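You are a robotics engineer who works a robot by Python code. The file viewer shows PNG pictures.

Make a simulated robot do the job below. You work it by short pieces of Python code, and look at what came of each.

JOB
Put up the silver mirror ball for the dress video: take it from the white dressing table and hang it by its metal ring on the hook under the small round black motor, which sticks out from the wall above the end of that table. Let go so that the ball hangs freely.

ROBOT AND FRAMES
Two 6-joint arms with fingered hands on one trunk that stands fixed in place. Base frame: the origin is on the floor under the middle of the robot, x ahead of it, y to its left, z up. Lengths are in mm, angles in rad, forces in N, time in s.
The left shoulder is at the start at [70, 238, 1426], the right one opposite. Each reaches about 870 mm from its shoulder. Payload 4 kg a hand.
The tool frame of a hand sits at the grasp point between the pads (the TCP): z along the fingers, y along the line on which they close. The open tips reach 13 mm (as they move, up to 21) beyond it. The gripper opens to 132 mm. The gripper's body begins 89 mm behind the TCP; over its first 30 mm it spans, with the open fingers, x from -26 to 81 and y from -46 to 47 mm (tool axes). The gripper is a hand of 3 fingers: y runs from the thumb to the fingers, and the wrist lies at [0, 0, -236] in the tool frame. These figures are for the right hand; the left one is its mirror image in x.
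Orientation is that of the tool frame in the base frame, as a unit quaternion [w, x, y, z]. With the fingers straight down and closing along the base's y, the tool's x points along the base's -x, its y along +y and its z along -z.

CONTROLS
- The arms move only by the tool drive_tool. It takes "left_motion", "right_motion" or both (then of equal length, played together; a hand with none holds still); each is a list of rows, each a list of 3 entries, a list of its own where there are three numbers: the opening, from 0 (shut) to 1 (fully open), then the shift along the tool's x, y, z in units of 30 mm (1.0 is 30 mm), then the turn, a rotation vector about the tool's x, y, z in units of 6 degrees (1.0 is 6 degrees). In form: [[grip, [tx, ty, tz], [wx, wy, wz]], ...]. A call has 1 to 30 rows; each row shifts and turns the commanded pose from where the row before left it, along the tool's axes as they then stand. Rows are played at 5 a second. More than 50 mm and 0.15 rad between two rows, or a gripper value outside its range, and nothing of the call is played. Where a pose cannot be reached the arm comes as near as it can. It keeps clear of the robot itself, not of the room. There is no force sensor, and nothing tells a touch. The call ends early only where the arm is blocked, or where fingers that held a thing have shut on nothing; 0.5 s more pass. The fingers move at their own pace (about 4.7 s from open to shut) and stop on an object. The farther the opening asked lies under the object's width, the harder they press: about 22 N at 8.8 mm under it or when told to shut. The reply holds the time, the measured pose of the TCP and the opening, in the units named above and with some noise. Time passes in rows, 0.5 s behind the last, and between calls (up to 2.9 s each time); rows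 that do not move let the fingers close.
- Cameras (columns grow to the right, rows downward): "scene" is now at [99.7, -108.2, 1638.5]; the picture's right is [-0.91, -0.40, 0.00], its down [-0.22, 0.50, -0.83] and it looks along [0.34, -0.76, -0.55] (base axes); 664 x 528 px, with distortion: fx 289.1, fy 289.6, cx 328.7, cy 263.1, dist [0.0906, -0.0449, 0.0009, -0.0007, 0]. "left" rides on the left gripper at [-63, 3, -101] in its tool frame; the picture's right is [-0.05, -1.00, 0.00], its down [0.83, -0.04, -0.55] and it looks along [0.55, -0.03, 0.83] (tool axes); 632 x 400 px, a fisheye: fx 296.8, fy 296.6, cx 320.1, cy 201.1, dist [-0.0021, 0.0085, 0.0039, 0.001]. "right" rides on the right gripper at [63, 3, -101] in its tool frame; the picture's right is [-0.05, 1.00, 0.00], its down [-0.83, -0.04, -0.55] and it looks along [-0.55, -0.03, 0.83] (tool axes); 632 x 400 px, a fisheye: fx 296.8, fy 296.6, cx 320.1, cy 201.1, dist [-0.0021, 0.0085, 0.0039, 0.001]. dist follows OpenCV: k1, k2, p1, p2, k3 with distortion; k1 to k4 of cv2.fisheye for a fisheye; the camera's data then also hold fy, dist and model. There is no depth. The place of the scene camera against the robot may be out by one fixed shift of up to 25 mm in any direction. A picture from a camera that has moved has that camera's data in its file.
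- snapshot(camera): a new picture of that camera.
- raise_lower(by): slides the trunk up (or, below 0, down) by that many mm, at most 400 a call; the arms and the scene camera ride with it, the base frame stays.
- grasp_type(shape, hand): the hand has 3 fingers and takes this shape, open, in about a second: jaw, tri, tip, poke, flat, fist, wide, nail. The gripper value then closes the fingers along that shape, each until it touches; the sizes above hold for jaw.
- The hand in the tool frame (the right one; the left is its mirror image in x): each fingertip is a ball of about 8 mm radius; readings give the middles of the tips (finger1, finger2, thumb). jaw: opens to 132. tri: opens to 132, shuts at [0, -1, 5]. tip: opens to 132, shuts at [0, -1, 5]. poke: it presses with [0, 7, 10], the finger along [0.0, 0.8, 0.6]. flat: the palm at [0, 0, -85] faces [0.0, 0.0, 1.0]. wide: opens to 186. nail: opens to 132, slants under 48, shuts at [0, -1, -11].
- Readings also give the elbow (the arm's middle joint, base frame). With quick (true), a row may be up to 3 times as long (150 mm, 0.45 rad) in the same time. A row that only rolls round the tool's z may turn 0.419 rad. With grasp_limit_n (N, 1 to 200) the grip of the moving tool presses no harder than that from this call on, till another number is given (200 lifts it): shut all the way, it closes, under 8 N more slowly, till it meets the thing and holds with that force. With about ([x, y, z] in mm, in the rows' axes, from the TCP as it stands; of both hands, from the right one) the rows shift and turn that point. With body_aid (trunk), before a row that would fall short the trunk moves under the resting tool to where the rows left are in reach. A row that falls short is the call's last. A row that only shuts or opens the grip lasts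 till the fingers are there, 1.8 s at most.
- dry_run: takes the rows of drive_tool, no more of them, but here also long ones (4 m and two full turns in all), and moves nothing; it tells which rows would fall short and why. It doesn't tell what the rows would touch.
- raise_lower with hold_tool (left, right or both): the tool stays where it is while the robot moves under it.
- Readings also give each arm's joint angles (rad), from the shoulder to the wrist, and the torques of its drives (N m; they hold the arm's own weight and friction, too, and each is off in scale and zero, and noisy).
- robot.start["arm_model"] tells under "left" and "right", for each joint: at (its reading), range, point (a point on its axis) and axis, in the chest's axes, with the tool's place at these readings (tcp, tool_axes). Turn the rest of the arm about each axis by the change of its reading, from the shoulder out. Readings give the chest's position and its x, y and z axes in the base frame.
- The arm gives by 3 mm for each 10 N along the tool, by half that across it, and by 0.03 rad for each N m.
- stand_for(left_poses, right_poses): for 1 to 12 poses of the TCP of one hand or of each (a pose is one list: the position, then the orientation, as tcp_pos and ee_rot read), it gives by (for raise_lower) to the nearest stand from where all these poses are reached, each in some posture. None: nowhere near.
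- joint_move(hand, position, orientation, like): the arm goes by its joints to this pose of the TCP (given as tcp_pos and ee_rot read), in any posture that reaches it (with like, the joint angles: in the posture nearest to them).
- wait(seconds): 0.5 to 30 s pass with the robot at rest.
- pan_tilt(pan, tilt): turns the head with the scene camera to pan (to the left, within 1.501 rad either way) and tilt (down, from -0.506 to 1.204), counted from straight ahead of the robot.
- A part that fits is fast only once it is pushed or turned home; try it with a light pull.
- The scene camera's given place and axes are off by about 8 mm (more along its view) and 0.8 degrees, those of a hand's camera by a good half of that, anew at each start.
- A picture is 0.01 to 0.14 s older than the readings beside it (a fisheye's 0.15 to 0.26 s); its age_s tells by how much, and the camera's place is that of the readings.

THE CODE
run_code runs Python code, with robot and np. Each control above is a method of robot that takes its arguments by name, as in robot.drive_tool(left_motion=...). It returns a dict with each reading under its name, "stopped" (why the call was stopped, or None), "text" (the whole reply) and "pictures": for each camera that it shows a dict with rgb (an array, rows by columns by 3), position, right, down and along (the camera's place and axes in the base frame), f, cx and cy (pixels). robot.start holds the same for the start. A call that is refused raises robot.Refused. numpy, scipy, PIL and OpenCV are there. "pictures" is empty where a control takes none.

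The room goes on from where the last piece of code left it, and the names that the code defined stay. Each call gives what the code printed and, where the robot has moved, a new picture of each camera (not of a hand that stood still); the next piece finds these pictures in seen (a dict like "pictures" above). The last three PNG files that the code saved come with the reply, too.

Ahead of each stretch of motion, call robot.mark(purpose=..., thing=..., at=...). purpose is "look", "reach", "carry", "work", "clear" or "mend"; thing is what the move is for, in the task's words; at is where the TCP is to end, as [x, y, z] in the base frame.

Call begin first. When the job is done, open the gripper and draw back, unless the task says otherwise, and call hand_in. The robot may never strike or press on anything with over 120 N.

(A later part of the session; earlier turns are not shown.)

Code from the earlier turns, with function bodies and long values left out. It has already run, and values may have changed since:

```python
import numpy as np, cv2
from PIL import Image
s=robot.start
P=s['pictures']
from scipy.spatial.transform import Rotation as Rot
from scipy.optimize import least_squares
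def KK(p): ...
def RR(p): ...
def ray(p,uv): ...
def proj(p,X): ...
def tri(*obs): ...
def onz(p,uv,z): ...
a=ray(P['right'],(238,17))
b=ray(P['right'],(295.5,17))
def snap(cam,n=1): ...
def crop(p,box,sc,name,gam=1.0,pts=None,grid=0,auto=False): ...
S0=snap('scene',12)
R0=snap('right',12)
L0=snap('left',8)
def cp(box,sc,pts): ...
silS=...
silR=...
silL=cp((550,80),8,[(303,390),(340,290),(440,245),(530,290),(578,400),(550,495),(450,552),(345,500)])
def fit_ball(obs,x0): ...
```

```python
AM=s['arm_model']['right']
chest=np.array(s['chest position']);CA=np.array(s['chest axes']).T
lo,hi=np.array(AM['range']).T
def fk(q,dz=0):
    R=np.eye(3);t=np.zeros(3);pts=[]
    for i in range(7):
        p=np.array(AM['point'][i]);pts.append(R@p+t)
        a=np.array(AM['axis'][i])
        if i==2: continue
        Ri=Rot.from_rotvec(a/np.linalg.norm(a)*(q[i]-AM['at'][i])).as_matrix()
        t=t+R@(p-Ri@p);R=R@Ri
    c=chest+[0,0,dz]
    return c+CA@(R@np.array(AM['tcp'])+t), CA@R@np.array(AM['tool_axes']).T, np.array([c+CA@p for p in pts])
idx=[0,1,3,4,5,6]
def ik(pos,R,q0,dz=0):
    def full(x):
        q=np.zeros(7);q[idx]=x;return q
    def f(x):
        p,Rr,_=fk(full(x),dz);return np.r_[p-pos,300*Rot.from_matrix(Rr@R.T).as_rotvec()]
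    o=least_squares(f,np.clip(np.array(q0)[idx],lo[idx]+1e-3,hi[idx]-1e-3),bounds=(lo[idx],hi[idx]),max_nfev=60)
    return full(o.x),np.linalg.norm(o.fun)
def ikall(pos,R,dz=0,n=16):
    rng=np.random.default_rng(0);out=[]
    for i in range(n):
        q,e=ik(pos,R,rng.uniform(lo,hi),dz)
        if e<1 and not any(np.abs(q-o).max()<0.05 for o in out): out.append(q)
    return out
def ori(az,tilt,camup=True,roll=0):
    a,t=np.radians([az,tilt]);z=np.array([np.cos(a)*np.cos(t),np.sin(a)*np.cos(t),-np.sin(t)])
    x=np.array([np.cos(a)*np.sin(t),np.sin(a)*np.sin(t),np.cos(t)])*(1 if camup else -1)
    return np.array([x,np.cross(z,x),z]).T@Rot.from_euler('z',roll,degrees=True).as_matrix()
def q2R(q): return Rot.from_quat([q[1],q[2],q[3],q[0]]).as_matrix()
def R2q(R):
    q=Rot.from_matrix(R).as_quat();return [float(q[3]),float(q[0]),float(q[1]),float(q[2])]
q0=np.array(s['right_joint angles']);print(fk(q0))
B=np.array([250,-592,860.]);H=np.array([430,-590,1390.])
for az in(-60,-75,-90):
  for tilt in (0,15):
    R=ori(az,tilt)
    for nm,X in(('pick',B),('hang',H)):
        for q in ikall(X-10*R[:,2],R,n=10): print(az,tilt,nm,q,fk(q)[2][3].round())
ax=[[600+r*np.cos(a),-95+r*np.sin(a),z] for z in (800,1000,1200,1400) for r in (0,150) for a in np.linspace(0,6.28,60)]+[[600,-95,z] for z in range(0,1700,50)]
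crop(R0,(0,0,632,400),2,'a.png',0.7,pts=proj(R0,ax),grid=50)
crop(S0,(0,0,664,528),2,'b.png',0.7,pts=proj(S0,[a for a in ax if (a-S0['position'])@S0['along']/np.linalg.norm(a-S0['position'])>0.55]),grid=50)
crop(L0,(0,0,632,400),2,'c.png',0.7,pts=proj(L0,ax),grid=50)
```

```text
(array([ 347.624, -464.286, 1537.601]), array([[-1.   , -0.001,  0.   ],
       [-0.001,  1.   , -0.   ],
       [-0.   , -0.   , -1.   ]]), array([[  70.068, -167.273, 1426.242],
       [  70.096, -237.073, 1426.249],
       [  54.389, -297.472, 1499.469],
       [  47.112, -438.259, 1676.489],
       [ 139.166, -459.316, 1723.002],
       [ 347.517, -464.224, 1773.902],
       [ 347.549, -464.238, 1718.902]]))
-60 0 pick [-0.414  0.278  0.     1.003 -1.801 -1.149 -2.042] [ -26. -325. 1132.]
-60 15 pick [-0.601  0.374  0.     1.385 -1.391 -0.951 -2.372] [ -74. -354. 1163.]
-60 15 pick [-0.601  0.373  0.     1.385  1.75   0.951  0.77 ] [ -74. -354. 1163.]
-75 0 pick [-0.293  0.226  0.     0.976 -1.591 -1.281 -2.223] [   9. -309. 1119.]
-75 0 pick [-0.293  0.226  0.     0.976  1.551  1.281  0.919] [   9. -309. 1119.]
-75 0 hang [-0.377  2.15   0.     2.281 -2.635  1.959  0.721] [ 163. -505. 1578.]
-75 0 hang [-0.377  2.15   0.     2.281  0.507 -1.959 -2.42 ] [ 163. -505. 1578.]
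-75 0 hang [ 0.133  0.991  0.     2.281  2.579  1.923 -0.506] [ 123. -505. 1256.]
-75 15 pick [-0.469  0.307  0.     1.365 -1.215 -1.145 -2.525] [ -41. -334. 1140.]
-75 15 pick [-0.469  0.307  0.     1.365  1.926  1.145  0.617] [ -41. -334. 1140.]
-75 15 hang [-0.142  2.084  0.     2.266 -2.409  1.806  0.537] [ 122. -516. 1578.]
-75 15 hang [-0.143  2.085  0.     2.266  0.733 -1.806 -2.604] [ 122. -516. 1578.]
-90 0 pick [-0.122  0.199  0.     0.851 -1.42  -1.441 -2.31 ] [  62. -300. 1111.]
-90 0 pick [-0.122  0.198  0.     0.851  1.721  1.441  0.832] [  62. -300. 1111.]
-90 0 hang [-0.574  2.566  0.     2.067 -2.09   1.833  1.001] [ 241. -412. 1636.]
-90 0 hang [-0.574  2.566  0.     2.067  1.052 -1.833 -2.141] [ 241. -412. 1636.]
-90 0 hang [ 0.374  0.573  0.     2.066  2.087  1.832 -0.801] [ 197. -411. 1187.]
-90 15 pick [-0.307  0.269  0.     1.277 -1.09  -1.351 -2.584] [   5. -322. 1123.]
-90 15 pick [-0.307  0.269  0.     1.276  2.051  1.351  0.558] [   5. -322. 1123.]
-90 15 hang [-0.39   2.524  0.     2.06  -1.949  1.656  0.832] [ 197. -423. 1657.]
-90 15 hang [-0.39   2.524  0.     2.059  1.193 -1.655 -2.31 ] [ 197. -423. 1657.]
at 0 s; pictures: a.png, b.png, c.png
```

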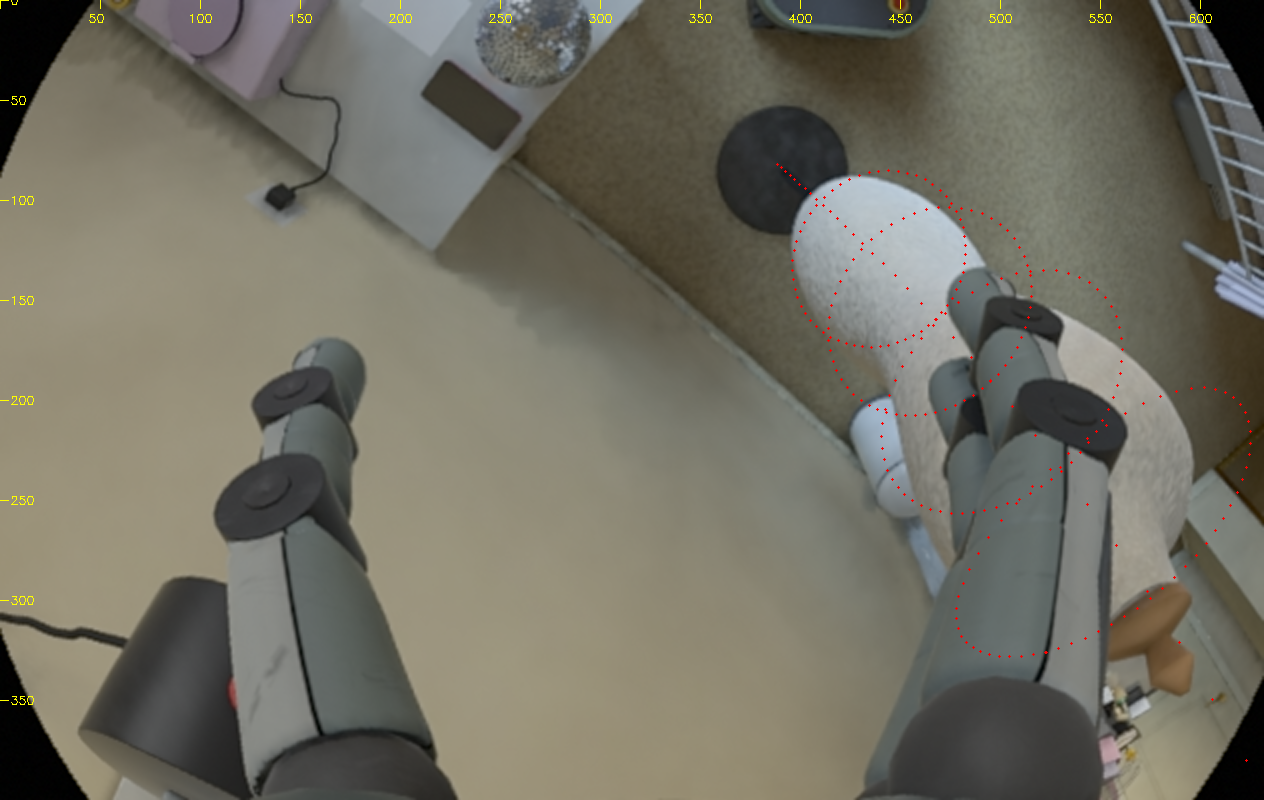

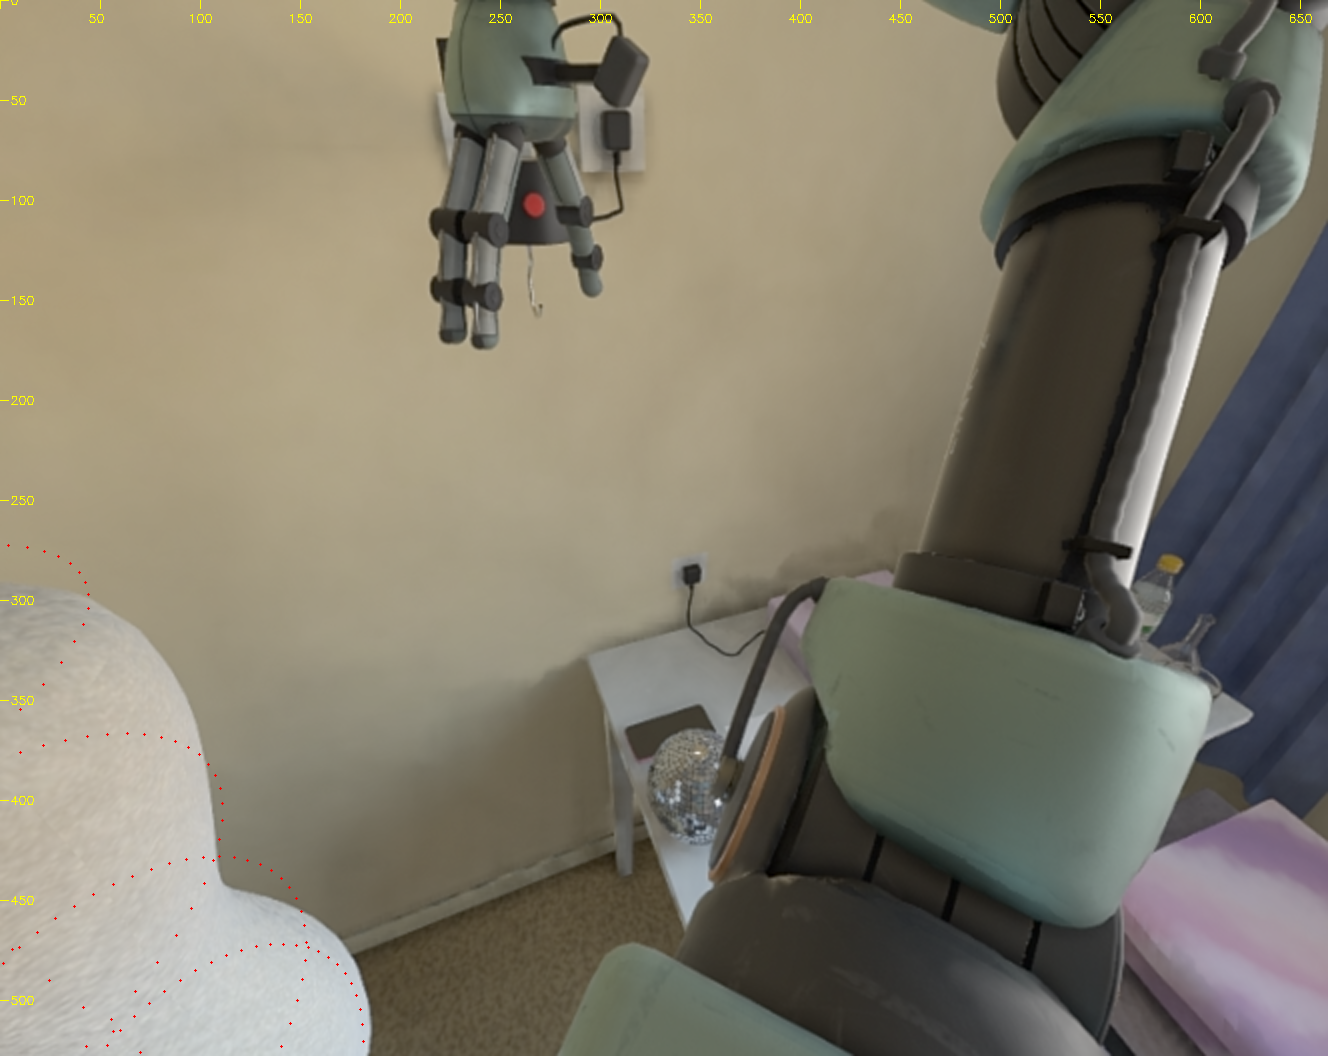

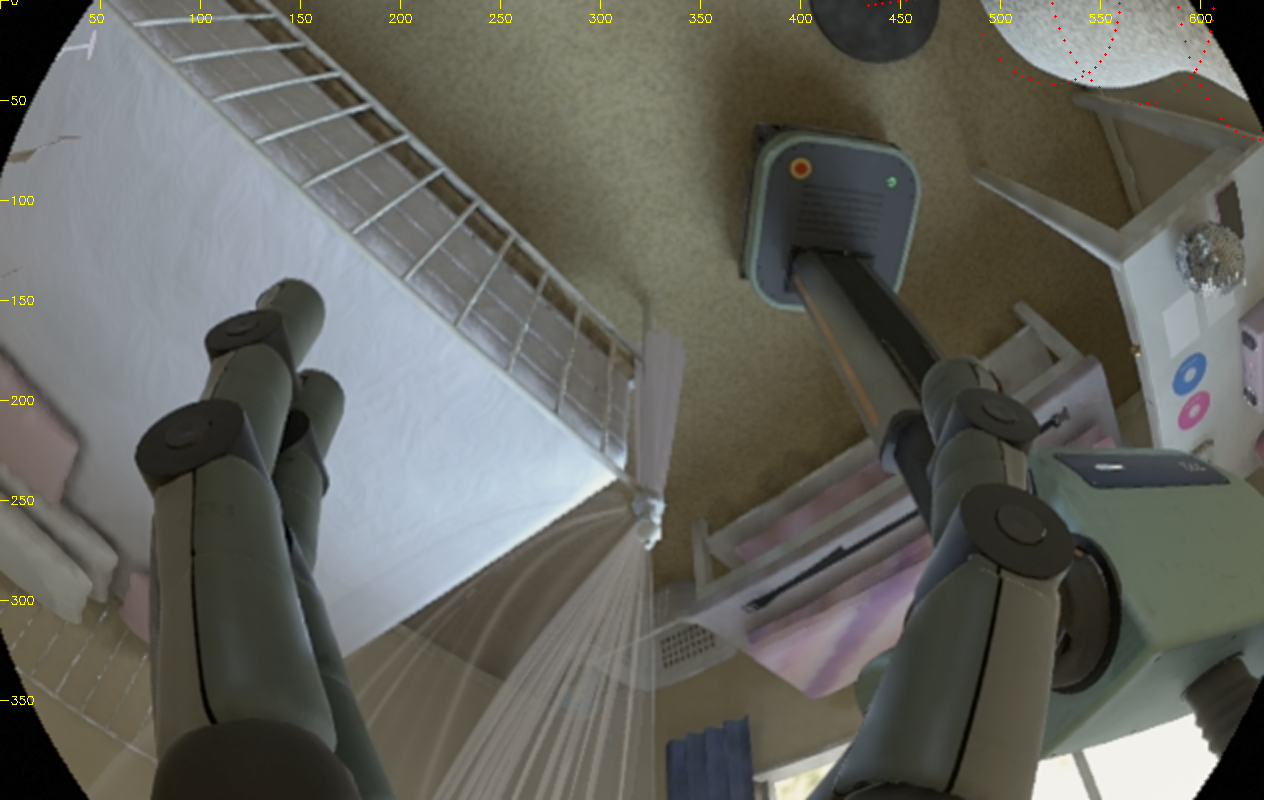

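```python
from scipy.spatial.transform import Slerp
from scipy.interpolate import CubicSpline
from scipy.spatial.transform import RotationSpline
def body(q,dz=0,w=75):
    p,R,J=fk(q,dz);out=[]
    for a,b,r in((J[1],J[3],65),(J[3],J[5],58),(J[5],p-95*R[:,2],50)):
        out+=[(a+(b-a)*t,r) for t in np.linspace(0,1,8)]
    for l,r in(([12,w,5],12),([-12,w,5],12),([0,-w,5],12),([0,w-10,-45],28),([0,10-w,-45],15),([63,0,-105],30)): out.append((p+R@np.array(l),r))
    return out
def segd(x,a,b):
    a=np.array(a,float);b=np.array(b,float);t=np.clip((x-a)@(b-a)/((b-a)@(b-a)),0,1);return np.linalg.norm(x-a-t*(b-a))
OBS={'motor':([430,-590,1580],[430,-590,1620],45),'hook':([430,-590,1500],[430,-590,1560],25),'form':([600,-95,700],[600,-95,1300],180),'trunk':([-20,0,300],[-20,0,1650],130),'ball':([250,-592,860],[250,-592,900],75)}
def clear(q,dz=0,w=75):
    b=body(q,dz,w);return {k:int(min(segd(x,a,c)-r-rr for x,r in b)) for k,(a,c,rr) in OBS.items()}
def camof(p,R):
    c=dict(R0);M=Rt0.T@RR(R0);A=R@M
    c.update(position=p+R@(Rt0.T@(R0['position']-pt0)),right=A[:,0],down=A[:,1],along=A[:,2]);return c
pt0=np.array(s['right_tcp_pos']);Rt0=q2R(s['right_ee_rot'])
print(Rt0.T@(R0['position']-pt0))
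HK=np.array([[430,-590,1485],[430,-590,1555]])
for W,az,tilt in (([355,-425,1735],-35,80),([370,-370,1640],-70,60),([360,-360,1630],-75,58),([350,-345,1610],-75,55),([320,-345,1480],0,85),([320,-345,1480],30,95)):
    R=ori(az,tilt,False);p=np.array(W)+236*R[:,2];q,e=ik(p,R,q0);c=camof(p,R)
    print(W,p.round(),q,round(e,1),clear(q),c['position'].round(),proj(c,HK).round().tolist())
```

```text
[  64.796    3.529 -101.271]
[355, -425, 1735] [ 389. -449. 1503.] [ 0.224  2.473  0.     1.719 -0.766  1.544  2.27 ] 0.0 {'motor': 65, 'hook': 78, 'form': 197, 'trunk': 58, 'ball': 519} [ 324. -399. 1591.] [[210.0, 293.0], [194.0, 379.0]]
[370, -370, 1640] [ 410. -481. 1436.] [ 0.11   2.501  0.     1.892 -1.12   1.38   3.002] 32.4 {'motor': 56, 'hook': 70, 'form': 206, 'trunk': 58, 'ball': 476} [ 377. -379. 1491.] [[302.0, 329.0], [304.0, 423.0]]
[360, -360, 1630] [ 392. -481. 1430.] [ 0.111  2.508  0.     1.87  -1.109  1.44   3.002] 58.0 {'motor': 52, 'hook': 67, 'form': 218, 'trunk': 58, 'ball': 483} [ 368. -375. 1481.] [[340.0, 330.0], [343.0, 420.0]]
[350, -345, 1610] [ 385. -476. 1417.] [ 0.122  2.508  0.     1.911 -1.136  1.435  3.002] 74.9 {'motor': 58, 'hook': 72, 'form': 213, 'trunk': 58, 'ball': 481} [ 360. -367. 1462.] [[347.0, 338.0], [350.0, 422.0]]
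[320, -345, 1480] [ 341. -345. 1245.] [ 0.212  1.571  0.     2.421 -1.476  1.664  2.425] 5.4 {'motor': 173, 'hook': 171, 'form': 106, 'trunk': 58, 'ball': 307} [ 267. -341. 1340.] [[-70.0, 574.0], [-105.0, 686.0]]
[320, -345, 1480] [ 302. -355. 1245.] [ 0.21   1.571  0.     2.421 -1.381  1.802  1.914] 5.4 {'motor': 173, 'hook': 172, 'form': 154, 'trunk': 58, 'ball': 306} [ 252. -380. 1351.] [[-381.0, 513.0], [-546.0, 694.0]]
at 0 s; pictures: none, as the robot has not moved
```

```python
for W,az,tilt in (([385,-395,1670],-15,72),([385,-395,1670],-20,70),([380,-385,1660],-18,68),([375,-380,1650],-20,68),([375,-380,1650],-10,75),([365,-425,1720],-10,80)):
    R=ori(az,tilt,False);p=np.array(W)+236*R[:,2];q,e=ik(p,R,q0);c=camof(p,R);d=HK[0]-c['position']
    print(W,p.round(),q,round(e,1),clear(q),c['position'].round(),proj(c,HK).round().tolist(),np.degrees(np.arctan2(d[1],d[0])).round())
print(proj(R0,HK))
# joint path candidates
def jpath(qa,qb,n=9):
    for t in np.linspace(0,1,n):
        q=qa+(qb-qa)*t;p,R,J=fk(q);print('%.2f'%t,p.round(),R[:,2].round(2),'wrist',J[5].round(),'elb',J[3].round(),clear(q))
RC=ori(10,90,False);pC=np.array([335,-350,1515])+236*RC[:,2];qC,e=ik(pC,RC,q0);print(qC,e)
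RD=ori(-78,20);pD=np.array([235,-520,1040.]);qD,e=ik(pD,RD,[-0.4,0.3,0,1.4,1.9,1.1,0.6]);print(qD,e,proj(camof(pD,RD),[[250,-592,960],[250,-592,860]]))
jpath(qC,qD)
```

```text
[385, -395, 1670] [ 455. -414. 1446.] [ 0.116  2.487  0.     1.859 -0.796  1.175  2.044] 0.0 {'motor': 88, 'hook': 77, 'form': 117, 'trunk': 58, 'ball': 494} [ 367. -386. 1522.] [[32.0, 282.0], [-1.0, 394.0]] -73.0
[385, -395, 1670] [ 461. -423. 1448.] [ 0.116  2.487  0.     1.859 -0.842  1.159  2.145] 0.0 {'motor': 83, 'hook': 72, 'form': 122, 'trunk': 58, 'ball': 496} [ 372. -387. 1521.] [[50.0, 284.0], [23.0, 395.0]] -74.0
[380, -385, 1660] [ 464. -412. 1441.] [ 0.128  2.486  0.     1.913 -0.868  1.099  2.159] 0.0 {'motor': 95, 'hook': 82, 'form': 110, 'trunk': 58, 'ball': 493} [ 372. -379. 1511.] [[33.0, 289.0], [9.0, 399.0]] -75.0
[375, -380, 1650] [ 458. -410. 1431.] [ 0.141  2.467  0.     1.958 -0.914  1.096  2.237] 0.0 {'motor': 104, 'hook': 87, 'form': 106, 'trunk': 58, 'ball': 481} [ 367. -373. 1501.] [[44.0, 310.0], [24.0, 417.0]] -74.0
[375, -380, 1650] [ 435. -391. 1422.] [ 0.141  2.467  0.     1.958 -0.791  1.17   2.019] 0.0 {'motor': 114, 'hook': 102, 'form': 97, 'trunk': 58, 'ball': 473} [ 348. -372. 1503.] [[9.0, 317.0], [-24.0, 424.0]] -69.0
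[365, -425, 1720] [ 405. -432. 1488.] [ 0.194  2.46   0.     1.735 -0.716  1.469  1.85 ] 0.0 {'motor': 55, 'hook': 56, 'form': 172, 'trunk': 58, 'ball': 519} [ 326. -415. 1576.] [[102.0, 259.0], [63.0, 354.0]] -59.0
[[165.305 253.161]
 [129.503 326.082]]
[ 0.169  1.936  0.     2.347 -1.189  1.444  2.117] 4.015644632235609e-13
[-0.771  0.449  0.     2.228  2.246  1.575  0.169] 6.407037961713446e-13 [[323.15  182.087]
 [326.902 243.325]]
0.00 [ 335. -350. 1279.] [ 0. -0. -1.] wrist [ 335. -350. 1515.] elb [  80. -536. 1544.] {'motor': 154, 'hook': 167, 'form': 128, 'trunk': 58, 'ball': 334}
0.12 [ 259. -250. 1274.] [-0.38  0.47 -0.8 ] wrist [ 348. -360. 1463.] elb [  97. -552. 1485.] {'motor': 155, 'hook': 152, 'form': 137, 'trunk': 58, 'ball': 348}
0.25 [ 212. -186. 1341.] [-0.59  0.76 -0.28] wrist [ 351. -365. 1407.] elb [ 100. -558. 1422.] {'motor': 179, 'hook': 160, 'form': 142, 'trunk': 58, 'ball': 397}
0.38 [ 215. -188. 1433.] [-0.55  0.76  0.35] wrist [ 345. -367. 1349.] elb [  88. -552. 1360.] {'motor': 222, 'hook': 192, 'form': 137, 'trunk': 58, 'ball': 341}
0.50 [ 263. -256. 1493.] [-0.28  0.46  0.84] wrist [ 330. -363. 1293.] elb [  64. -535. 1304.] {'motor': 237, 'hook': 236, 'form': 142, 'trunk': 58, 'ball': 293}
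0.62 [ 322. -365. 1476.] [ 0.07 -0.04  1.  ] wrist [ 305. -355. 1240.] elb [  28. -508. 1257.] {'motor': 151, 'hook': 145, 'form': 155, 'trunk': 58, 'ball': 259}
0.75 [ 353. -473. 1372.] [ 0.34 -0.55  0.76] wrist [ 272. -342. 1193.] elb [ -16. -472. 1223.] {'motor': 194, 'hook': 158, 'form': 172, 'trunk': 58, 'ball': 240}
0.88 [ 324. -535. 1210.] [ 0.39 -0.89  0.24] wrist [ 233. -325. 1152.] elb [ -63. -427. 1203.] {'motor': 301, 'hook': 244, 'form': 195, 'trunk': 58, 'ball': 183}
1.00 [ 235. -520. 1040.] [ 0.2  -0.92 -0.34] wrist [ 189. -303. 1121.] elb [-110. -376. 1198.] {'motor': 416, 'hook': 390, 'form': 222, 'trunk': 58, 'ball': 77}
at 0 s; pictures: none, as the robot has not moved
```

```python
for dz in (68,0,-150,-300,-450):
  for tilt in (0,15):
    out=[]
    for az in (-100,-90,-80,-70,-60,-45,-30,-15):
        R=ori(az,tilt);best=None
        for seed in ([0.3,0.7,0,2.1,2.3,1.8,-0.6],[1.0,0.8,0,1.8,-2.5,1.5,-0.6],[1.0,0.8,0,1.8,2.5,1.5,-1.6],[1.0,0.8,0,1.8,0,-1.5,1.6]):
            q,e=ik(H-10*R[:,2],R,seed,dz)
            if e<1 and q[1]<1.57: best=q;break
        out.append('%4d: '%az+('--              ' if best is None else '%.2f %.2f %5.2f '%(best[1],best[3],best[5])))
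    print(dz,tilt,' '.join(out))
```

```text
68 0 -100: 0.44 1.85  1.83   -90: 0.53 2.02  1.79   -80: 0.71 2.16  1.79   -70: 1.10 2.28  1.85   -60: --                -45: --                -30: --                -15: --              
68 15 -100: --                -90: --                -80: --                -70: --                -60: --                -45: --                -30: --                -15: --              
0 0 -100: 0.46 1.90  1.84   -90: 0.57 2.07  1.83   -80: 0.79 2.22  1.88   -70: --                -60: --                -45: --                -30: --                -15: --              
0 15 -100: --                -90: --                -80: --                -70: --                -60: --                -45: --                -30: --                -15: --              
-150 0 -100: 0.43 1.84  1.75   -90: 0.52 2.01  1.78   -80: 0.70 2.15  1.87   -70: 1.06 2.27  1.96   -60: --                -45: --                -30: --                -15: --              
-150 15 -100: 0.41 1.75  1.94   -90: 0.49 1.90  1.98   -80: --                -70: --                -60: 1.36 2.23 -2.01   -45: --                -30: --                -15: --              
-300 0 -100: 0.32 1.56  1.61   -90: 0.36 1.73  1.63   -80: 0.44 1.86  1.69   -70: 0.57 1.97  1.79   -60: 0.77 2.05  1.88   -45: 1.26 2.10  1.75   -30: --                -15: --              
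-300 15 -100: 0.29 1.36  1.80   -90: 0.32 1.53  1.82   -80: 0.38 1.67  1.87   -70: 0.47 1.77  1.95   -60: --                -45: --                -30: 1.10 1.85  1.97   -15: 1.35 1.73  1.72 
-450 0 -100: 0.21 0.99  1.50   -90: 0.23 1.20  1.49   -80: 0.27 1.36  1.52   -70: 0.32 1.47  1.59   -60: 0.40 1.55  1.67   -45: 0.55 1.59 -1.79   -30: 0.70 1.55 -1.84   -15: 0.82 1.43  1.82 
-450 15 -100: 0.19 0.41  1.71   -90: 0.21 0.80  1.68   -80: 0.23 1.00  1.70   -70: 0.27 1.14  1.74   -60: 0.33 1.23  1.80   -45: 0.43 1.27  1.90   -30: 0.54 1.23 -1.97   -15: 0.63 1.09 -1.99
at 0 s; pictures: none, as the robot has not moved
```

```python
from scipy.optimize import minimize
RB=ori(-27,73,False);pB=np.array([385,-405,1685])+236*RB[:,2];qB,e=ik(pB,RB,q0);c=camof(pB,RB);print(pB,qB,e,proj(c,HK),c['position'],clear(qB))
RD=ori(-80,10);pD=np.array([235,-500,965.]);qD,e=ik(pD,RD,[-0.4,0.3,0,1.4,1.9,1.1,0.6]);print(qD,e,proj(camof(pD,RD),[[250,-592,960],[250,-592,860]]),clear(qD))
def clearf(q,w=75):
    b=body(q,0,w);X=np.array([x for x,r in b]);r=np.array([r for x,r in b]);out=[]
    for k,(a,c,rr) in OBS.items():
        a=np.array(a,float);c=np.array(c,float);t=np.clip((X-a)@(c-a)/((c-a)@(c-a)),0,1)
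        d=np.linalg.norm(X-a-t[:,None]*(c-a),axis=1)-r-rr
        out.append(d[8:].min())
    return np.array(out)
def cost(x,qa,qb):
    qM=np.zeros(7);qM[idx]=x
    Q=[qa+(qM-qa)*t for t in np.linspace(0,1,9)]+[qM+(qb-qM)*t for t in np.linspace(0,1,7)[1:]]
    F=[fk(q) for q in Q];L=0
    for a,b in zip(F[:-1],F[1:]): L+=np.linalg.norm(a[0]-b[0])+100*Rot.from_matrix(a[1].T@b[1]).magnitude()
    for q in Q[1:-1]: L+=0.1*(np.maximum(0,np.array([90,90,80,50,50])-clearf(q))**2).sum()
    return L
for x0 in ([-0.6,0.6,1.8,0.3,0.2,1.5],[-0.6,0.6,1.8,-0.8,-0.2,2.2]):
    o=minimize(cost,x0,args=(qB,qD),method='L-BFGS-B',bounds=list(zip(lo[idx]+.1,hi[idx]-.1)),options=dict(maxiter=25))
    qM=np.zeros(7);qM[idx]=o.x;print(o.fun,qM);jpath(qB,qM);jpath(qM,qD,7)
```

```text
[ 446.479 -436.325 1459.312] [ 0.121  2.488  0.     1.806 -0.827  1.264  2.218] 1.8654261977496175e-12 [[101.786 291.346]
 [ 76.905 396.421]] [ 366.489 -391.607 1537.213] {'motor': 70, 'hook': 61, 'form': 142, 'trunk': 58, 'ball': 497}
[-0.612  0.123  0.     1.811  1.792  1.376  0.35 ] 1.9410772949303794e-12 [[320.256 106.014]
 [325.968 210.936]] {'motor': 416, 'hook': 419, 'form': 203, 'trunk': 56, 'ball': 40}
1639.1103795159106 [ 0.441  2.032  0.     2.145 -0.104  0.711  1.958]
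0.00 [ 446. -436. 1459.] [ 0.26 -0.13 -0.96] wrist [ 385. -405. 1685.] elb [  69. -432. 1682.] {'motor': 70, 'hook': 61, 'form': 142, 'trunk': 58, 'ball': 497}
0.12 [ 451. -403. 1454.] [ 0.32  0.02 -0.95] wrist [ 375. -409. 1678.] elb [  61. -446. 1671.] {'motor': 90, 'hook': 89, 'form': 118, 'trunk': 58, 'ball': 490}
0.25 [ 454. -368. 1455.] [ 0.37  0.18 -0.91] wrist [ 366. -410. 1670.] elb [  53. -460. 1658.] {'motor': 93, 'hook': 117, 'form': 101, 'trunk': 58, 'ball': 492}
0.38 [ 455. -334. 1461.] [ 0.41  0.32 -0.85] wrist [ 358. -411. 1662.] elb [  47. -472. 1645.] {'motor': 94, 'hook': 135, 'form': 93, 'trunk': 58, 'ball': 502}
0.50 [ 454. -302. 1473.] [ 0.44  0.46 -0.77] wrist [ 349. -410. 1655.] elb [  42. -484. 1630.] {'motor': 97, 'hook': 136, 'form': 96, 'trunk': 58, 'ball': 519}
0.62 [ 451. -271. 1489.] [ 0.46  0.58 -0.67] wrist [ 341. -407. 1648.] elb [  39. -496. 1615.] {'motor': 101, 'hook': 138, 'form': 107, 'trunk': 58, 'ball': 519}
0.75 [ 445. -243. 1509.] [ 0.47  0.68 -0.56] wrist [ 334. -404. 1641.] elb [  37. -506. 1600.] {'motor': 107, 'hook': 141, 'form': 94, 'trunk': 58, 'ball': 519}
0.88 [ 438. -219. 1531.] [ 0.47  0.76 -0.44] wrist [ 326. -399. 1635.] elb [  36. -516. 1584.] {'motor': 115, 'hook': 147, 'form': 85, 'trunk': 58, 'ball': 519}
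1.00 [ 428. -198. 1554.] [ 0.46  0.83 -0.32] wrist [ 318. -393. 1629.] elb [  36. -524. 1568.] {'motor': 123, 'hook': 153, 'form': 85, 'trunk': 58, 'ball': 516}
0.00 [ 428. -198. 1554.] [ 0.46  0.83 -0.32] wrist [ 318. -393. 1629.] elb [  36. -524. 1568.] {'motor': 123, 'hook': 153, 'form': 85, 'trunk': 58, 'ball': 516}
0.17 [ 424. -196. 1554.] [0.22 0.97 0.08] wrist [ 371. -425. 1536.] elb [  87. -554. 1478.] {'motor': 77, 'hook': 92, 'form': 72, 'trunk': 58, 'ball': 460}
0.33 [ 438. -250. 1555.] [0.17 0.8  0.57] wrist [ 398. -440. 1420.] elb [ 105. -553. 1373.] {'motor': 118, 'hook': 89, 'form': 84, 'trunk': 58, 'ball': 356}
0.50 [ 465. -354. 1503.] [0.31 0.33 0.89] wrist [ 391. -433. 1293.] elb [  87. -519. 1273.] {'motor': 113, 'hook': 108, 'form': 97, 'trunk': 58, 'ball': 264}
0.67 [ 465. -467. 1367.] [ 0.48 -0.28  0.83] wrist [ 350. -402. 1171.] elb [  39. -458. 1194.] {'motor': 158, 'hook': 102, 'form': 134, 'trunk': 58, 'ball': 194}
0.83 [ 393. -532. 1166.] [ 0.48 -0.78  0.4 ] wrist [ 280. -347. 1072.] elb [ -25. -374. 1151.] {'motor': 348, 'hook': 291, 'form': 169, 'trunk': 58, 'ball': 145}
1.00 [ 235. -500.  965.] [ 0.17 -0.97 -0.17] wrist [ 195. -271. 1006.] elb [ -88. -277. 1149.] {'motor': 416, 'hook': 419, 'form': 203, 'trunk': 56, 'ball': 40}
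1668.1688938068392 [-0.97   2.466  0.     1.748 -0.925  0.404  2.446]
0.00 [ 446. -436. 1459.] [ 0.26 -0.13 -0.96] wrist [ 385. -405. 1685.] elb [  69. -432. 1682.] {'motor': 70, 'hook': 61, 'form': 142, 'trunk': 58, 'ball': 497}
0.12 [ 474. -435. 1414.] [ 0.24 -0.12 -0.96] wrist [ 418. -407. 1641.] elb [ 104. -433. 1680.] {'motor': 79, 'hook': 71, 'form': 114, 'trunk': 58, 'ball': 463}
0.25 [ 495. -434. 1364.] [ 0.22 -0.11 -0.97] wrist [ 444. -409. 1594.] elb [ 138. -433. 1672.] {'motor': 77, 'hook': 99, 'form': 93, 'trunk': 58, 'ball': 426}
0.38 [ 510. -433. 1312.] [ 0.19 -0.09 -0.98] wrist [ 464. -411. 1542.] elb [ 171. -434. 1660.] {'motor': 74, 'hook': 92, 'form': 82, 'trunk': 58, 'ball': 385}
0.50 [ 517. -431. 1257.] [ 0.17 -0.08 -0.98] wrist [ 477. -413. 1489.] elb [ 201. -435. 1644.] {'motor': 76, 'hook': 90, 'form': 74, 'trunk': 58, 'ball': 343}
0.62 [ 517. -429. 1201.] [ 0.15 -0.06 -0.99] wrist [ 482. -415. 1434.] elb [ 229. -435. 1624.] {'motor': 84, 'hook': 87, 'form': 73, 'trunk': 58, 'ball': 298}
0.75 [ 510. -426. 1144.] [ 0.12 -0.04 -0.99] wrist [ 481. -417. 1379.] elb [ 254. -436. 1600.] {'motor': 92, 'hook': 90, 'form': 73, 'trunk': 58, 'ball': 252}
0.88 [ 495. -424. 1089.] [ 0.1  -0.02 -0.99] wrist [ 472. -419. 1324.] elb [ 276. -437. 1573.] {'motor': 99, 'hook': 95, 'form': 75, 'trunk': 58, 'ball': 205}
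1.00 [ 472. -421. 1035.] [ 0.07  0.   -1.  ] wrist [ 455. -421. 1271.] elb [ 293. -438. 1543.] {'motor': 98, 'hook': 101, 'form': 79, 'trunk': 58, 'ball': 159}
0.00 [ 472. -421. 1035.] [ 0.07  0.   -1.  ] wrist [ 455. -421. 1271.] elb [ 293. -438. 1543.] {'motor': 98, 'hook': 101, 'form': 79, 'trunk': 58, 'ball': 159}
0.17 [ 404. -390. 1027.] [ 0.05  0.43 -0.9 ] wrist [ 393. -492. 1240.] elb [ 211. -518. 1498.] {'motor': 135, 'hook': 115, 'form': 91, 'trunk': 58, 'ball': 127}
0.33 [ 398. -335. 1066.] [ 0.32  0.79 -0.52] wrist [ 322. -523. 1189.] elb [ 117. -555. 1428.] {'motor': 236, 'hook': 205, 'form': 76, 'trunk': 58, 'ball': 171}
0.50 [ 426. -345. 1137.] [0.71 0.7  0.04] wrist [ 257. -511. 1127.] elb [  29. -545. 1344.] {'motor': 348, 'hook': 311, 'form': 100, 'trunk': 58, 'ball': 107}
0.67 [ 421. -437. 1172.] [0.89 0.09 0.45] wrist [ 210. -458. 1067.] elb [ -40. -489. 1259.] {'motor': 322, 'hook': 264, 'form': 127, 'trunk': 58, 'ball': 84}
0.83 [ 346. -528. 1110.] [ 0.66 -0.65  0.37] wrist [ 189. -374. 1023.] elb [ -80. -395. 1189.] {'motor': 416, 'hook': 362, 'form': 234, 'trunk': 58, 'ball': 93}
1.00 [ 235. -500.  965.] [ 0.17 -0.97 -0.17] wrist [ 195. -271. 1006.] elb [ -88. -277. 1149.] {'motor': 416, 'hook': 419, 'form': 203, 'trunk': 56, 'ball': 40}
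at 0 s; pictures: none, as the robot has not moved
```

```python
def cost2(x,qa,qb):
    qM=np.zeros(7);qM[idx]=x
    Q=[qa+(qM-qa)*t for t in np.linspace(0,1,11)]+[qM+(qb-qM)*t for t in np.linspace(0,1,7)[1:]]
    F=[fk(q) for q in Q];L=0
    for a,b in zip(F[:-1],F[1:]): L+=np.linalg.norm(a[0]-b[0])+100*Rot.from_matrix(a[1].T@b[1]).magnitude()
    for q,f in zip(Q[1:-1],F[1:-1]): L+=0.1*(np.maximum(0,np.array([60,60,80,50,50])-clearf(q))**2).sum()+0.1*max(0,920-f[0][2])**2
    return L
bd=list(zip(lo[idx]+.1,hi[idx]-.1));bd[1]=(0.1,1.2)
for x0 in ([-0.8,0.6,1.6,-0.5,0.2,1.5],[-0.9,0.7,1.7,-1.5,0.2,2.2]):
    o=minimize(cost2,x0,args=(qB,qD),method='L-BFGS-B',bounds=bd,options=dict(maxiter=25))
    qM=np.zeros(7);qM[idx]=o.x;print(o.fun,qM);jpath(qB,qM);jpath(qM,qD,7)
```

```text
1754.5388119367053 [-0.999  1.2    0.     1.985 -1.903 -0.129  2.841]
0.00 [ 446. -436. 1459.] [ 0.26 -0.13 -0.96] wrist [ 385. -405. 1685.] elb [  69. -432. 1682.] {'motor': 70, 'hook': 61, 'form': 142, 'trunk': 58, 'ball': 497}
0.12 [ 487. -446. 1379.] [ 0.3  -0.06 -0.95] wrist [ 416. -433. 1604.] elb [ 104. -470. 1646.] {'motor': 54, 'hook': 77, 'form': 111, 'trunk': 58, 'ball': 429}
0.25 [ 511. -446. 1295.] [ 0.34  0.03 -0.94] wrist [ 431. -454. 1517.] elb [ 128. -502. 1599.] {'motor': 42, 'hook': 52, 'form': 95, 'trunk': 58, 'ball': 359}
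0.38 [ 518. -439. 1212.] [ 0.38  0.13 -0.91] wrist [ 427. -469. 1429.] elb [ 139. -528. 1546.] {'motor': 76, 'hook': 50, 'form': 88, 'trunk': 58, 'ball': 291}
0.50 [ 507. -425. 1136.] [ 0.43  0.22 -0.87] wrist [ 405. -476. 1343.] elb [ 134. -546. 1492.] {'motor': 135, 'hook': 97, 'form': 80, 'trunk': 58, 'ball': 230}
0.62 [ 483. -407. 1071.] [ 0.49  0.29 -0.82] wrist [ 367. -477. 1265.] elb [ 115. -556. 1440.] {'motor': 202, 'hook': 163, 'form': 76, 'trunk': 58, 'ball': 182}
0.75 [ 446. -389. 1019.] [ 0.56  0.35 -0.75] wrist [ 315. -471. 1197.] elb [  82. -557. 1395.] {'motor': 270, 'hook': 234, 'form': 79, 'trunk': 58, 'ball': 142}
0.88 [ 401. -371.  983.] [ 0.63  0.37 -0.68] wrist [ 252. -460. 1143.] elb [  39. -551. 1360.] {'motor': 336, 'hook': 304, 'form': 94, 'trunk': 58, 'ball': 120}
1.00 [ 350. -357.  962.] [ 0.71  0.36 -0.6 ] wrist [ 182. -443. 1105.] elb [ -11. -536. 1338.] {'motor': 379, 'hook': 370, 'form': 122, 'trunk': 58, 'ball': 109}
0.00 [ 350. -357.  962.] [ 0.71  0.36 -0.6 ] wrist [ 182. -443. 1105.] elb [ -11. -536. 1338.] {'motor': 379, 'hook': 370, 'form': 122, 'trunk': 58, 'ball': 109}
0.17 [ 320. -337.  930.] [ 0.63  0.41 -0.66] wrist [ 172. -433. 1087.] elb [ -47. -510. 1303.] {'motor': 405, 'hook': 399, 'form': 133, 'trunk': 58, 'ball': 108}
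0.33 [ 324. -275.  961.] [ 0.67  0.59 -0.45] wrist [ 165. -415. 1067.] elb [ -74. -476. 1266.] {'motor': 416, 'hook': 415, 'form': 105, 'trunk': 58, 'ball': 124}
0.50 [ 365. -265. 1050.] [0.85 0.53 0.01] wrist [ 164. -389. 1047.] elb [ -92. -434. 1230.] {'motor': 416, 'hook': 419, 'form': 95, 'trunk': 58, 'ball': 132}
0.67 [ 386. -352. 1120.] [0.92 0.01 0.38] wrist [ 168. -356. 1029.] elb [-100. -386. 1197.] {'motor': 408, 'hook': 355, 'form': 82, 'trunk': 58, 'ball': 148}
0.83 [ 338. -472. 1092.] [ 0.68 -0.66  0.33] wrist [ 178. -316. 1015.] elb [ -98. -333. 1169.] {'motor': 416, 'hook': 392, 'form': 194, 'trunk': 58, 'ball': 97}
1.00 [ 235. -500.  965.] [ 0.17 -0.97 -0.17] wrist [ 195. -271. 1006.] elb [ -88. -277. 1149.] {'motor': 416, 'hook': 419, 'form': 203, 'trunk': 56, 'ball': 40}
1745.9217791289227 [ 0.382  1.2    0.     2.183  0.833  0.059 -0.248]
0.00 [ 446. -436. 1459.] [ 0.26 -0.13 -0.96] wrist [ 385. -405. 1685.] elb [  69. -432. 1682.] {'motor': 70, 'hook': 61, 'form': 142, 'trunk': 58, 'ball': 497}
0.12 [ 466. -370. 1443.] [ 0.36  0.24 -0.9 ] wrist [ 380. -427. 1656.] elb [  66. -470. 1648.] {'motor': 70, 'hook': 109, 'form': 94, 'trunk': 58, 'ball': 489}
0.25 [ 480. -310. 1458.] [ 0.44  0.56 -0.71] wrist [ 377. -441. 1625.] elb [  66. -502. 1608.] {'motor': 54, 'hook': 87, 'form': 86, 'trunk': 58, 'ball': 519}
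0.38 [ 489. -267. 1494.] [ 0.48  0.77 -0.42] wrist [ 375. -448. 1594.] elb [  70. -528. 1564.] {'motor': 49, 'hook': 73, 'form': 78, 'trunk': 58, 'ball': 512}
0.50 [ 496. -246. 1538.] [ 0.51  0.85 -0.11] wrist [ 375. -447. 1565.] elb [  78. -546. 1517.] {'motor': 50, 'hook': 70, 'form': 78, 'trunk': 58, 'ball': 490}
0.62 [ 502. -244. 1578.] [0.53 0.83 0.17] wrist [ 375. -440. 1539.] elb [  89. -556. 1469.] {'motor': 61, 'hook': 76, 'form': 106, 'trunk': 58, 'ball': 452}
0.75 [ 509. -253. 1605.] [0.56 0.74 0.37] wrist [ 376. -427. 1517.] elb [ 104. -557. 1421.] {'motor': 79, 'hook': 88, 'form': 126, 'trunk': 58, 'ball': 402}
0.88 [ 519. -262. 1615.] [0.6  0.63 0.49] wrist [ 376. -410. 1499.] elb [ 121. -551. 1374.] {'motor': 101, 'hook': 101, 'form': 116, 'trunk': 58, 'ball': 352}
1.00 [ 527. -260. 1612.] [0.64 0.55 0.54] wrist [ 375. -390. 1485.] elb [ 141. -536. 1330.] {'motor': 125, 'hook': 120, 'form': 101, 'trunk': 58, 'ball': 306}
0.00 [ 527. -260. 1612.] [0.64 0.55 0.54] wrist [ 375. -390. 1485.] elb [ 141. -536. 1330.] {'motor': 125, 'hook': 120, 'form': 101, 'trunk': 58, 'ball': 306}
0.17 [ 542. -293. 1560.] [0.61 0.42 0.67] wrist [ 398. -391. 1401.] elb [ 135. -510. 1269.] {'motor': 166, 'hook': 141, 'form': 78, 'trunk': 58, 'ball': 254}
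0.33 [ 552. -351. 1487.] [0.65 0.14 0.75] wrist [ 399. -385. 1310.] elb [ 111. -476. 1214.] {'motor': 154, 'hook': 158, 'form': 67, 'trunk': 58, 'ball': 222}
0.50 [ 543. -421. 1379.] [ 0.7  -0.22  0.68] wrist [ 378. -370. 1218.] elb [  71. -434. 1172.] {'motor': 156, 'hook': 124, 'form': 83, 'trunk': 58, 'ball': 214}
0.67 [ 495. -483. 1240.] [ 0.68 -0.58  0.45] wrist [ 334. -346. 1132.] elb [  20. -386. 1145.] {'motor': 264, 'hook': 206, 'form': 127, 'trunk': 58, 'ball': 199}
0.83 [ 391. -514. 1090.] [ 0.51 -0.85  0.13] wrist [ 272. -313. 1060.] elb [ -35. -333. 1137.] {'motor': 407, 'hook': 355, 'form': 156, 'trunk': 58, 'ball': 107}
1.00 [ 235. -500.  965.] [ 0.17 -0.97 -0.17] wrist [ 195. -271. 1006.] elb [ -88. -277. 1149.] {'motor': 416, 'hook': 419, 'form': 203, 'trunk': 56, 'ball': 40}
at 0 s; pictures: none, as the robot has not moved
```

```python
def rows_from(poses,p,R,grip):
    rows=[]
    for i,(pn,Rn) in enumerate(poses):
        g=grip[i] if hasattr(grip,'__len__') else grip
        rows.append([float(g),(R.T@(pn-p)/30).tolist(),(Rot.from_matrix(R.T@Rn).as_rotvec()/np.radians(6)).tolist()]);p,R=pn,Rn
    return rows
def ease(n):
    t=np.arange(1,n+1)/n;return 0.25*t+0.75*(3*t**2-2*t**3)
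def line(p,R,p1,R1,n):
    sl=Slerp([0,1],Rot.from_matrix([R,R1]));return [(p+(p1-p)*t,sl(min(t,1)).as_matrix()) for t in ease(n)]
def check(poses,q,dz=0,w=75,every=1):
    for i,(p,R) in enumerate(poses):
        q,e=ik(p,R,q,dz)
        if i%every==0 or i==len(poses)-1: print(i,p.round(),q,round(e,1),clear(q,dz,w))
    return q
RB=ori(-54,72,False);pB=np.array([382,-400,1685])+236*RB[:,2]
c=camof(pB,RB);print(pB,proj(c,HK),c['position'])
ps=line(pt0,Rt0,pB,RB,10);qB=check(ps,q0)
rows=rows_from(ps,pt0,Rt0,1)
print(np.abs([np.linalg.norm(r[2]) for r in rows]).max()*np.radians(6))
print(robot.dry_run(right_motion=rows)['text'])
```

```text
[ 424.866 -459.    1460.551] [[225.805 323.029]
 [218.37  419.575]] [ 373.105 -381.753 1536.842]
0 [ 354. -464. 1532.] [ 0.204  2.459  0.     1.547 -0.692  1.782  1.595] 0.0 {'motor': 40, 'hook': 56, 'form': 245, 'trunk': 58, 'ball': 519}
1 [ 360. -464. 1526.] [ 0.21   2.453  0.     1.575 -0.71   1.743  1.688] 0.0 {'motor': 41, 'hook': 57, 'form': 236, 'trunk': 58, 'ball': 519}
2 [ 368. -463. 1518.] [ 0.215  2.446  0.     1.612 -0.734  1.692  1.811] 0.0 {'motor': 43, 'hook': 57, 'form': 226, 'trunk': 58, 'ball': 519}
3 [ 378. -463. 1508.] [ 0.217  2.441  0.     1.654 -0.766  1.634  1.957] 0.0 {'motor': 47, 'hook': 58, 'form': 215, 'trunk': 58, 'ball': 519}
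4 [ 388. -462. 1498.] [ 0.212  2.44   0.     1.697 -0.801  1.572  2.114] 0.0 {'motor': 53, 'hook': 60, 'form': 205, 'trunk': 58, 'ball': 519}
5 [ 398. -461. 1488.] [ 0.201  2.446  0.     1.738 -0.838  1.512  2.273] 0.0 {'motor': 54, 'hook': 63, 'form': 194, 'trunk': 58, 'ball': 511}
6 [ 407. -460. 1478.] [ 0.183  2.457  0.     1.772 -0.87   1.458  2.423] 0.0 {'motor': 56, 'hook': 67, 'form': 185, 'trunk': 58, 'ball': 503}
7 [ 415. -460. 1470.] [ 0.162  2.472  0.     1.798 -0.897  1.412  2.552] 0.0 {'motor': 59, 'hook': 72, 'form': 179, 'trunk': 58, 'ball': 495}
8 [ 421. -459. 1464.] [ 0.143  2.486  0.     1.815 -0.916  1.378  2.65 ] 0.0 {'motor': 62, 'hook': 76, 'form': 176, 'trunk': 58, 'ball': 490}
9 [ 425. -459. 1461.] [ 0.13   2.496  0.     1.823 -0.926  1.36   2.705] 0.0 {'motor': 64, 'hook': 79, 'form': 175, 'trunk': 58, 'ball': 487}
0.13493780119656154
every row is in reach
right fingertips at the last pose, as now bent (base frame): [[476.0, -408.0, 1454.0], [490.0, -426.0, 1462.0], [362.0, -504.0, 1459.0]]
at 0 s; pictures: scene
```

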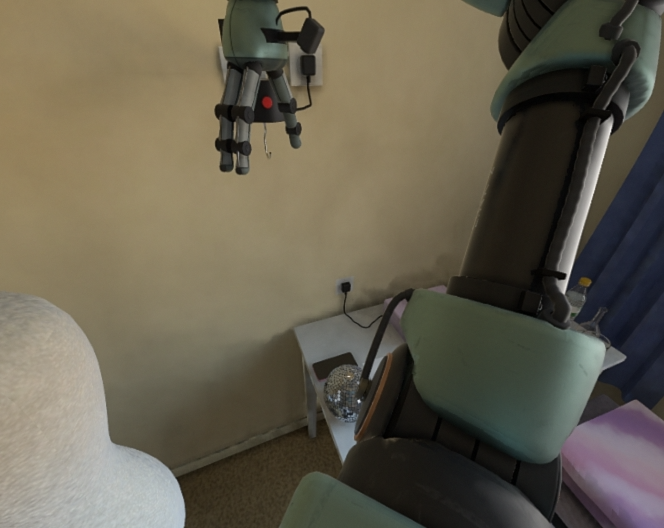

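```python
for W,az,tilt in (([378,-402,1700],-62,66),([380,-405,1705],-63,65),([385,-410,1710],-62,66),([385,-405,1690],-20,68),([380,-400,1690],-18,64),([375,-398,1690],-22,60)):
    R=ori(az,tilt,False);p=np.array(W)+236*R[:,2];q,e=ik(p,R,q0);c=camof(p,R);d=HK[0]-c['position']
    print(W,p.round(),q,round(e,1),clear(q),c['position'].round(),proj(c,HK).round().tolist(),np.degrees(np.arctan2(d[1],d[0])).round())
```

```text
[378, -402, 1700] [ 423. -487. 1484.] [ 0.145  2.512  0.     1.793 -1.019  1.395  2.826] 0.0 {'motor': 44, 'hook': 63, 'form': 214, 'trunk': 58, 'ball': 506} [ 379. -396. 1551.] [[265.0, 273.0], [262.0, 374.0]] -75.0
[380, -405, 1705] [ 425. -494. 1491.] [ 0.137  2.519  0.     1.768 -1.029  1.401  2.826] 0.0 {'motor': 38, 'hook': 56, 'form': 223, 'trunk': 58, 'ball': 512} [ 382. -402. 1556.] [[268.0, 258.0], [265.0, 361.0]] -76.0
[385, -410, 1710] [ 430. -495. 1494.] [ 0.118  2.527  0.     1.731 -1.     1.401  2.781] 0.0 {'motor': 35, 'hook': 51, 'form': 224, 'trunk': 58, 'ball': 516} [ 386. -404. 1561.] [[259.0, 254.0], [255.0, 358.0]] -77.0
[385, -405, 1690] [ 468. -435. 1471.] [ 0.12   2.499  0.     1.793 -0.828  1.176  2.096] 0.0 {'motor': 59, 'hook': 54, 'form': 140, 'trunk': 58, 'ball': 517} [ 377. -398. 1541.] [[60.0, 243.0], [29.0, 357.0]] -75.0
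[380, -400, 1690] [ 478. -432. 1478.] [ 0.138  2.501  0.     1.816 -0.854  1.109  2.089] 0.0 {'motor': 59, 'hook': 57, 'form': 137, 'trunk': 58, 'ball': 519} [ 382. -397. 1541.] [[43.0, 222.0], [13.0, 338.0]] -76.0
[375, -398, 1690] [ 484. -442. 1486.] [ 0.157  2.495  0.     1.835 -0.936  1.076  2.197] 0.0 {'motor': 51, 'hook': 47, 'form': 147, 'trunk': 58, 'ball': 519} [ 387. -399. 1541.] [[57.0, 211.0], [32.0, 329.0]] -77.0
at 0 s; pictures: none, as the robot has not moved
```

```python
RB=ori(-61,68,False);pB=np.array([378,-399,1693])+236*RB[:,2]
ps=line(pt0,Rt0,pB,RB,12);rows=rows_from(ps,pt0,Rt0,1)
d=robot.dry_run(right_motion=rows)['text'];print(d)
assert 'every row' in d
robot.mark(purpose='reach',thing='silver mirror ball',at=pB.tolist())
r=robot.drive_tool(right_motion=rows);print(r['text']);rB=r
S1=snap('scene',10);R1=snap('right',10)
crop(R1,(210,240,330,400),7,'a.png',0.8,grid=10,auto=True)
```

```text
every row is in reach
right fingertips at the last pose, as now bent (base frame): [[478.0, -433.0, 1467.0], [489.0, -452.0, 1476.0], [353.0, -514.0, 1473.0]]
clock: 3.4
left_tcp_pos: [324.2, 497.0, 1536.6]
left_ee_rot: [-0.001, 0.0, 1.0, 0.0]
left_width: 131.9
left_shape: jaw
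left_fingertips: [[-12.0, 74.5, 5.2], [12.7, 73.5, 5.2], [-0.2, -74.6, 3.7]]
left_joint angles: [0.302, 2.351, 0.0, 1.525, -0.801, 1.904, -1.604]
left_joint torques: [3.85, 14.85, 0.14, -3.7, 0.01, -0.11, -0.13]
left_elbow: [32.3, 463.9, 1648.4]
right_tcp_pos: [416.9, -476.4, 1476.4]
right_ee_rot: [0.165, 0.5, 0.845, -0.098]
right_width: 132.2
right_shape: jaw
right_fingertips: [[11.8, 73.5, 5.4], [-11.9, 74.2, 5.0], [-0.1, -74.8, 3.4]]
right_joint angles: [0.164, 2.505, 0.0, 1.827, -0.997, 1.398, 2.831]
right_joint torques: [8.56, 9.66, 1.24, -5.07, -0.26, -0.05, 0.08]
right_elbow: [56.6, -429.7, 1683.0]
right joints allow a turn about the tool's z of: [0.175, -5.76]
trunk travel left (down, up): [-872.0, 68.0]
chest position: [1.8, 0.8, 1425.8]
chest axes: [[1.0, 0.0, -0.0013], [0.0, 1.0, -0.0002], [0.0013, 0.0002, 1.0]]
head pan, tilt: [-1.155, 0.583]
at 3 s; pictures: scene, right, a.png
```

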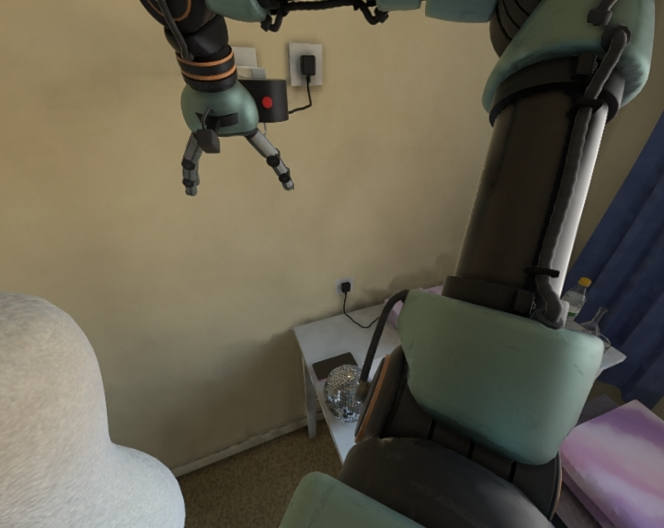

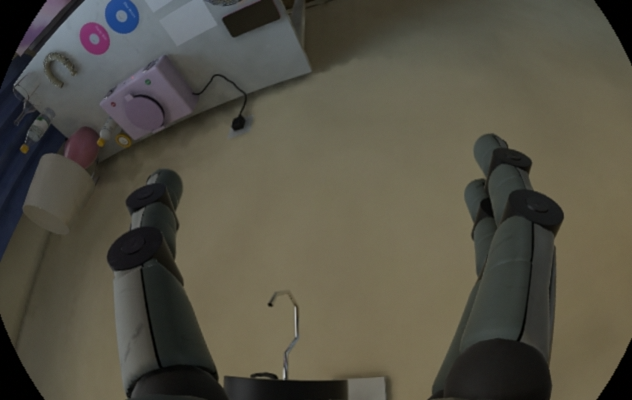

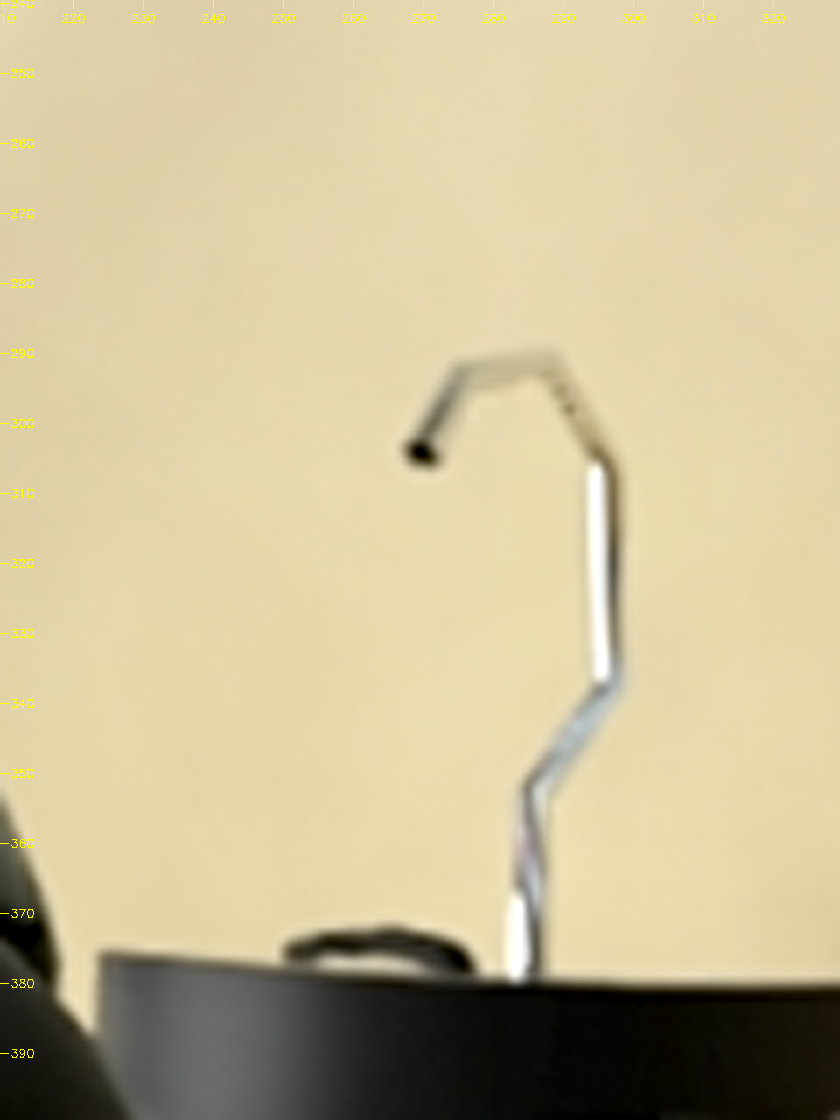

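```python
def tips(r): 
    p=np.array(r['right_tcp_pos']);R=q2R(r['right_ee_rot']);return p+np.array(r['right_fingertips'])@R.T
crop(S1,(170,30,330,210),6,'a.png',0.8,grid=10,auto=True,pts=proj(S1,tips(rB)))
crop(S0,(205,70,325,185),8,'b.png',0.8,grid=10,auto=True,pts=proj(S0,tips(s)))
crop(R1,(90,110,580,400),3,'c.png',0.7,grid=20,auto=True,pts=proj(R1,tips(rB)))
print(R1['position'],camof(pB,RB)['position'],pB)
```

```text
[ 372.3 -390.  1544.1] [ 376.429 -388.886 1543.808] [ 420.861 -476.323 1474.185]
at 3 s; pictures: a.png, b.png, c.png
```

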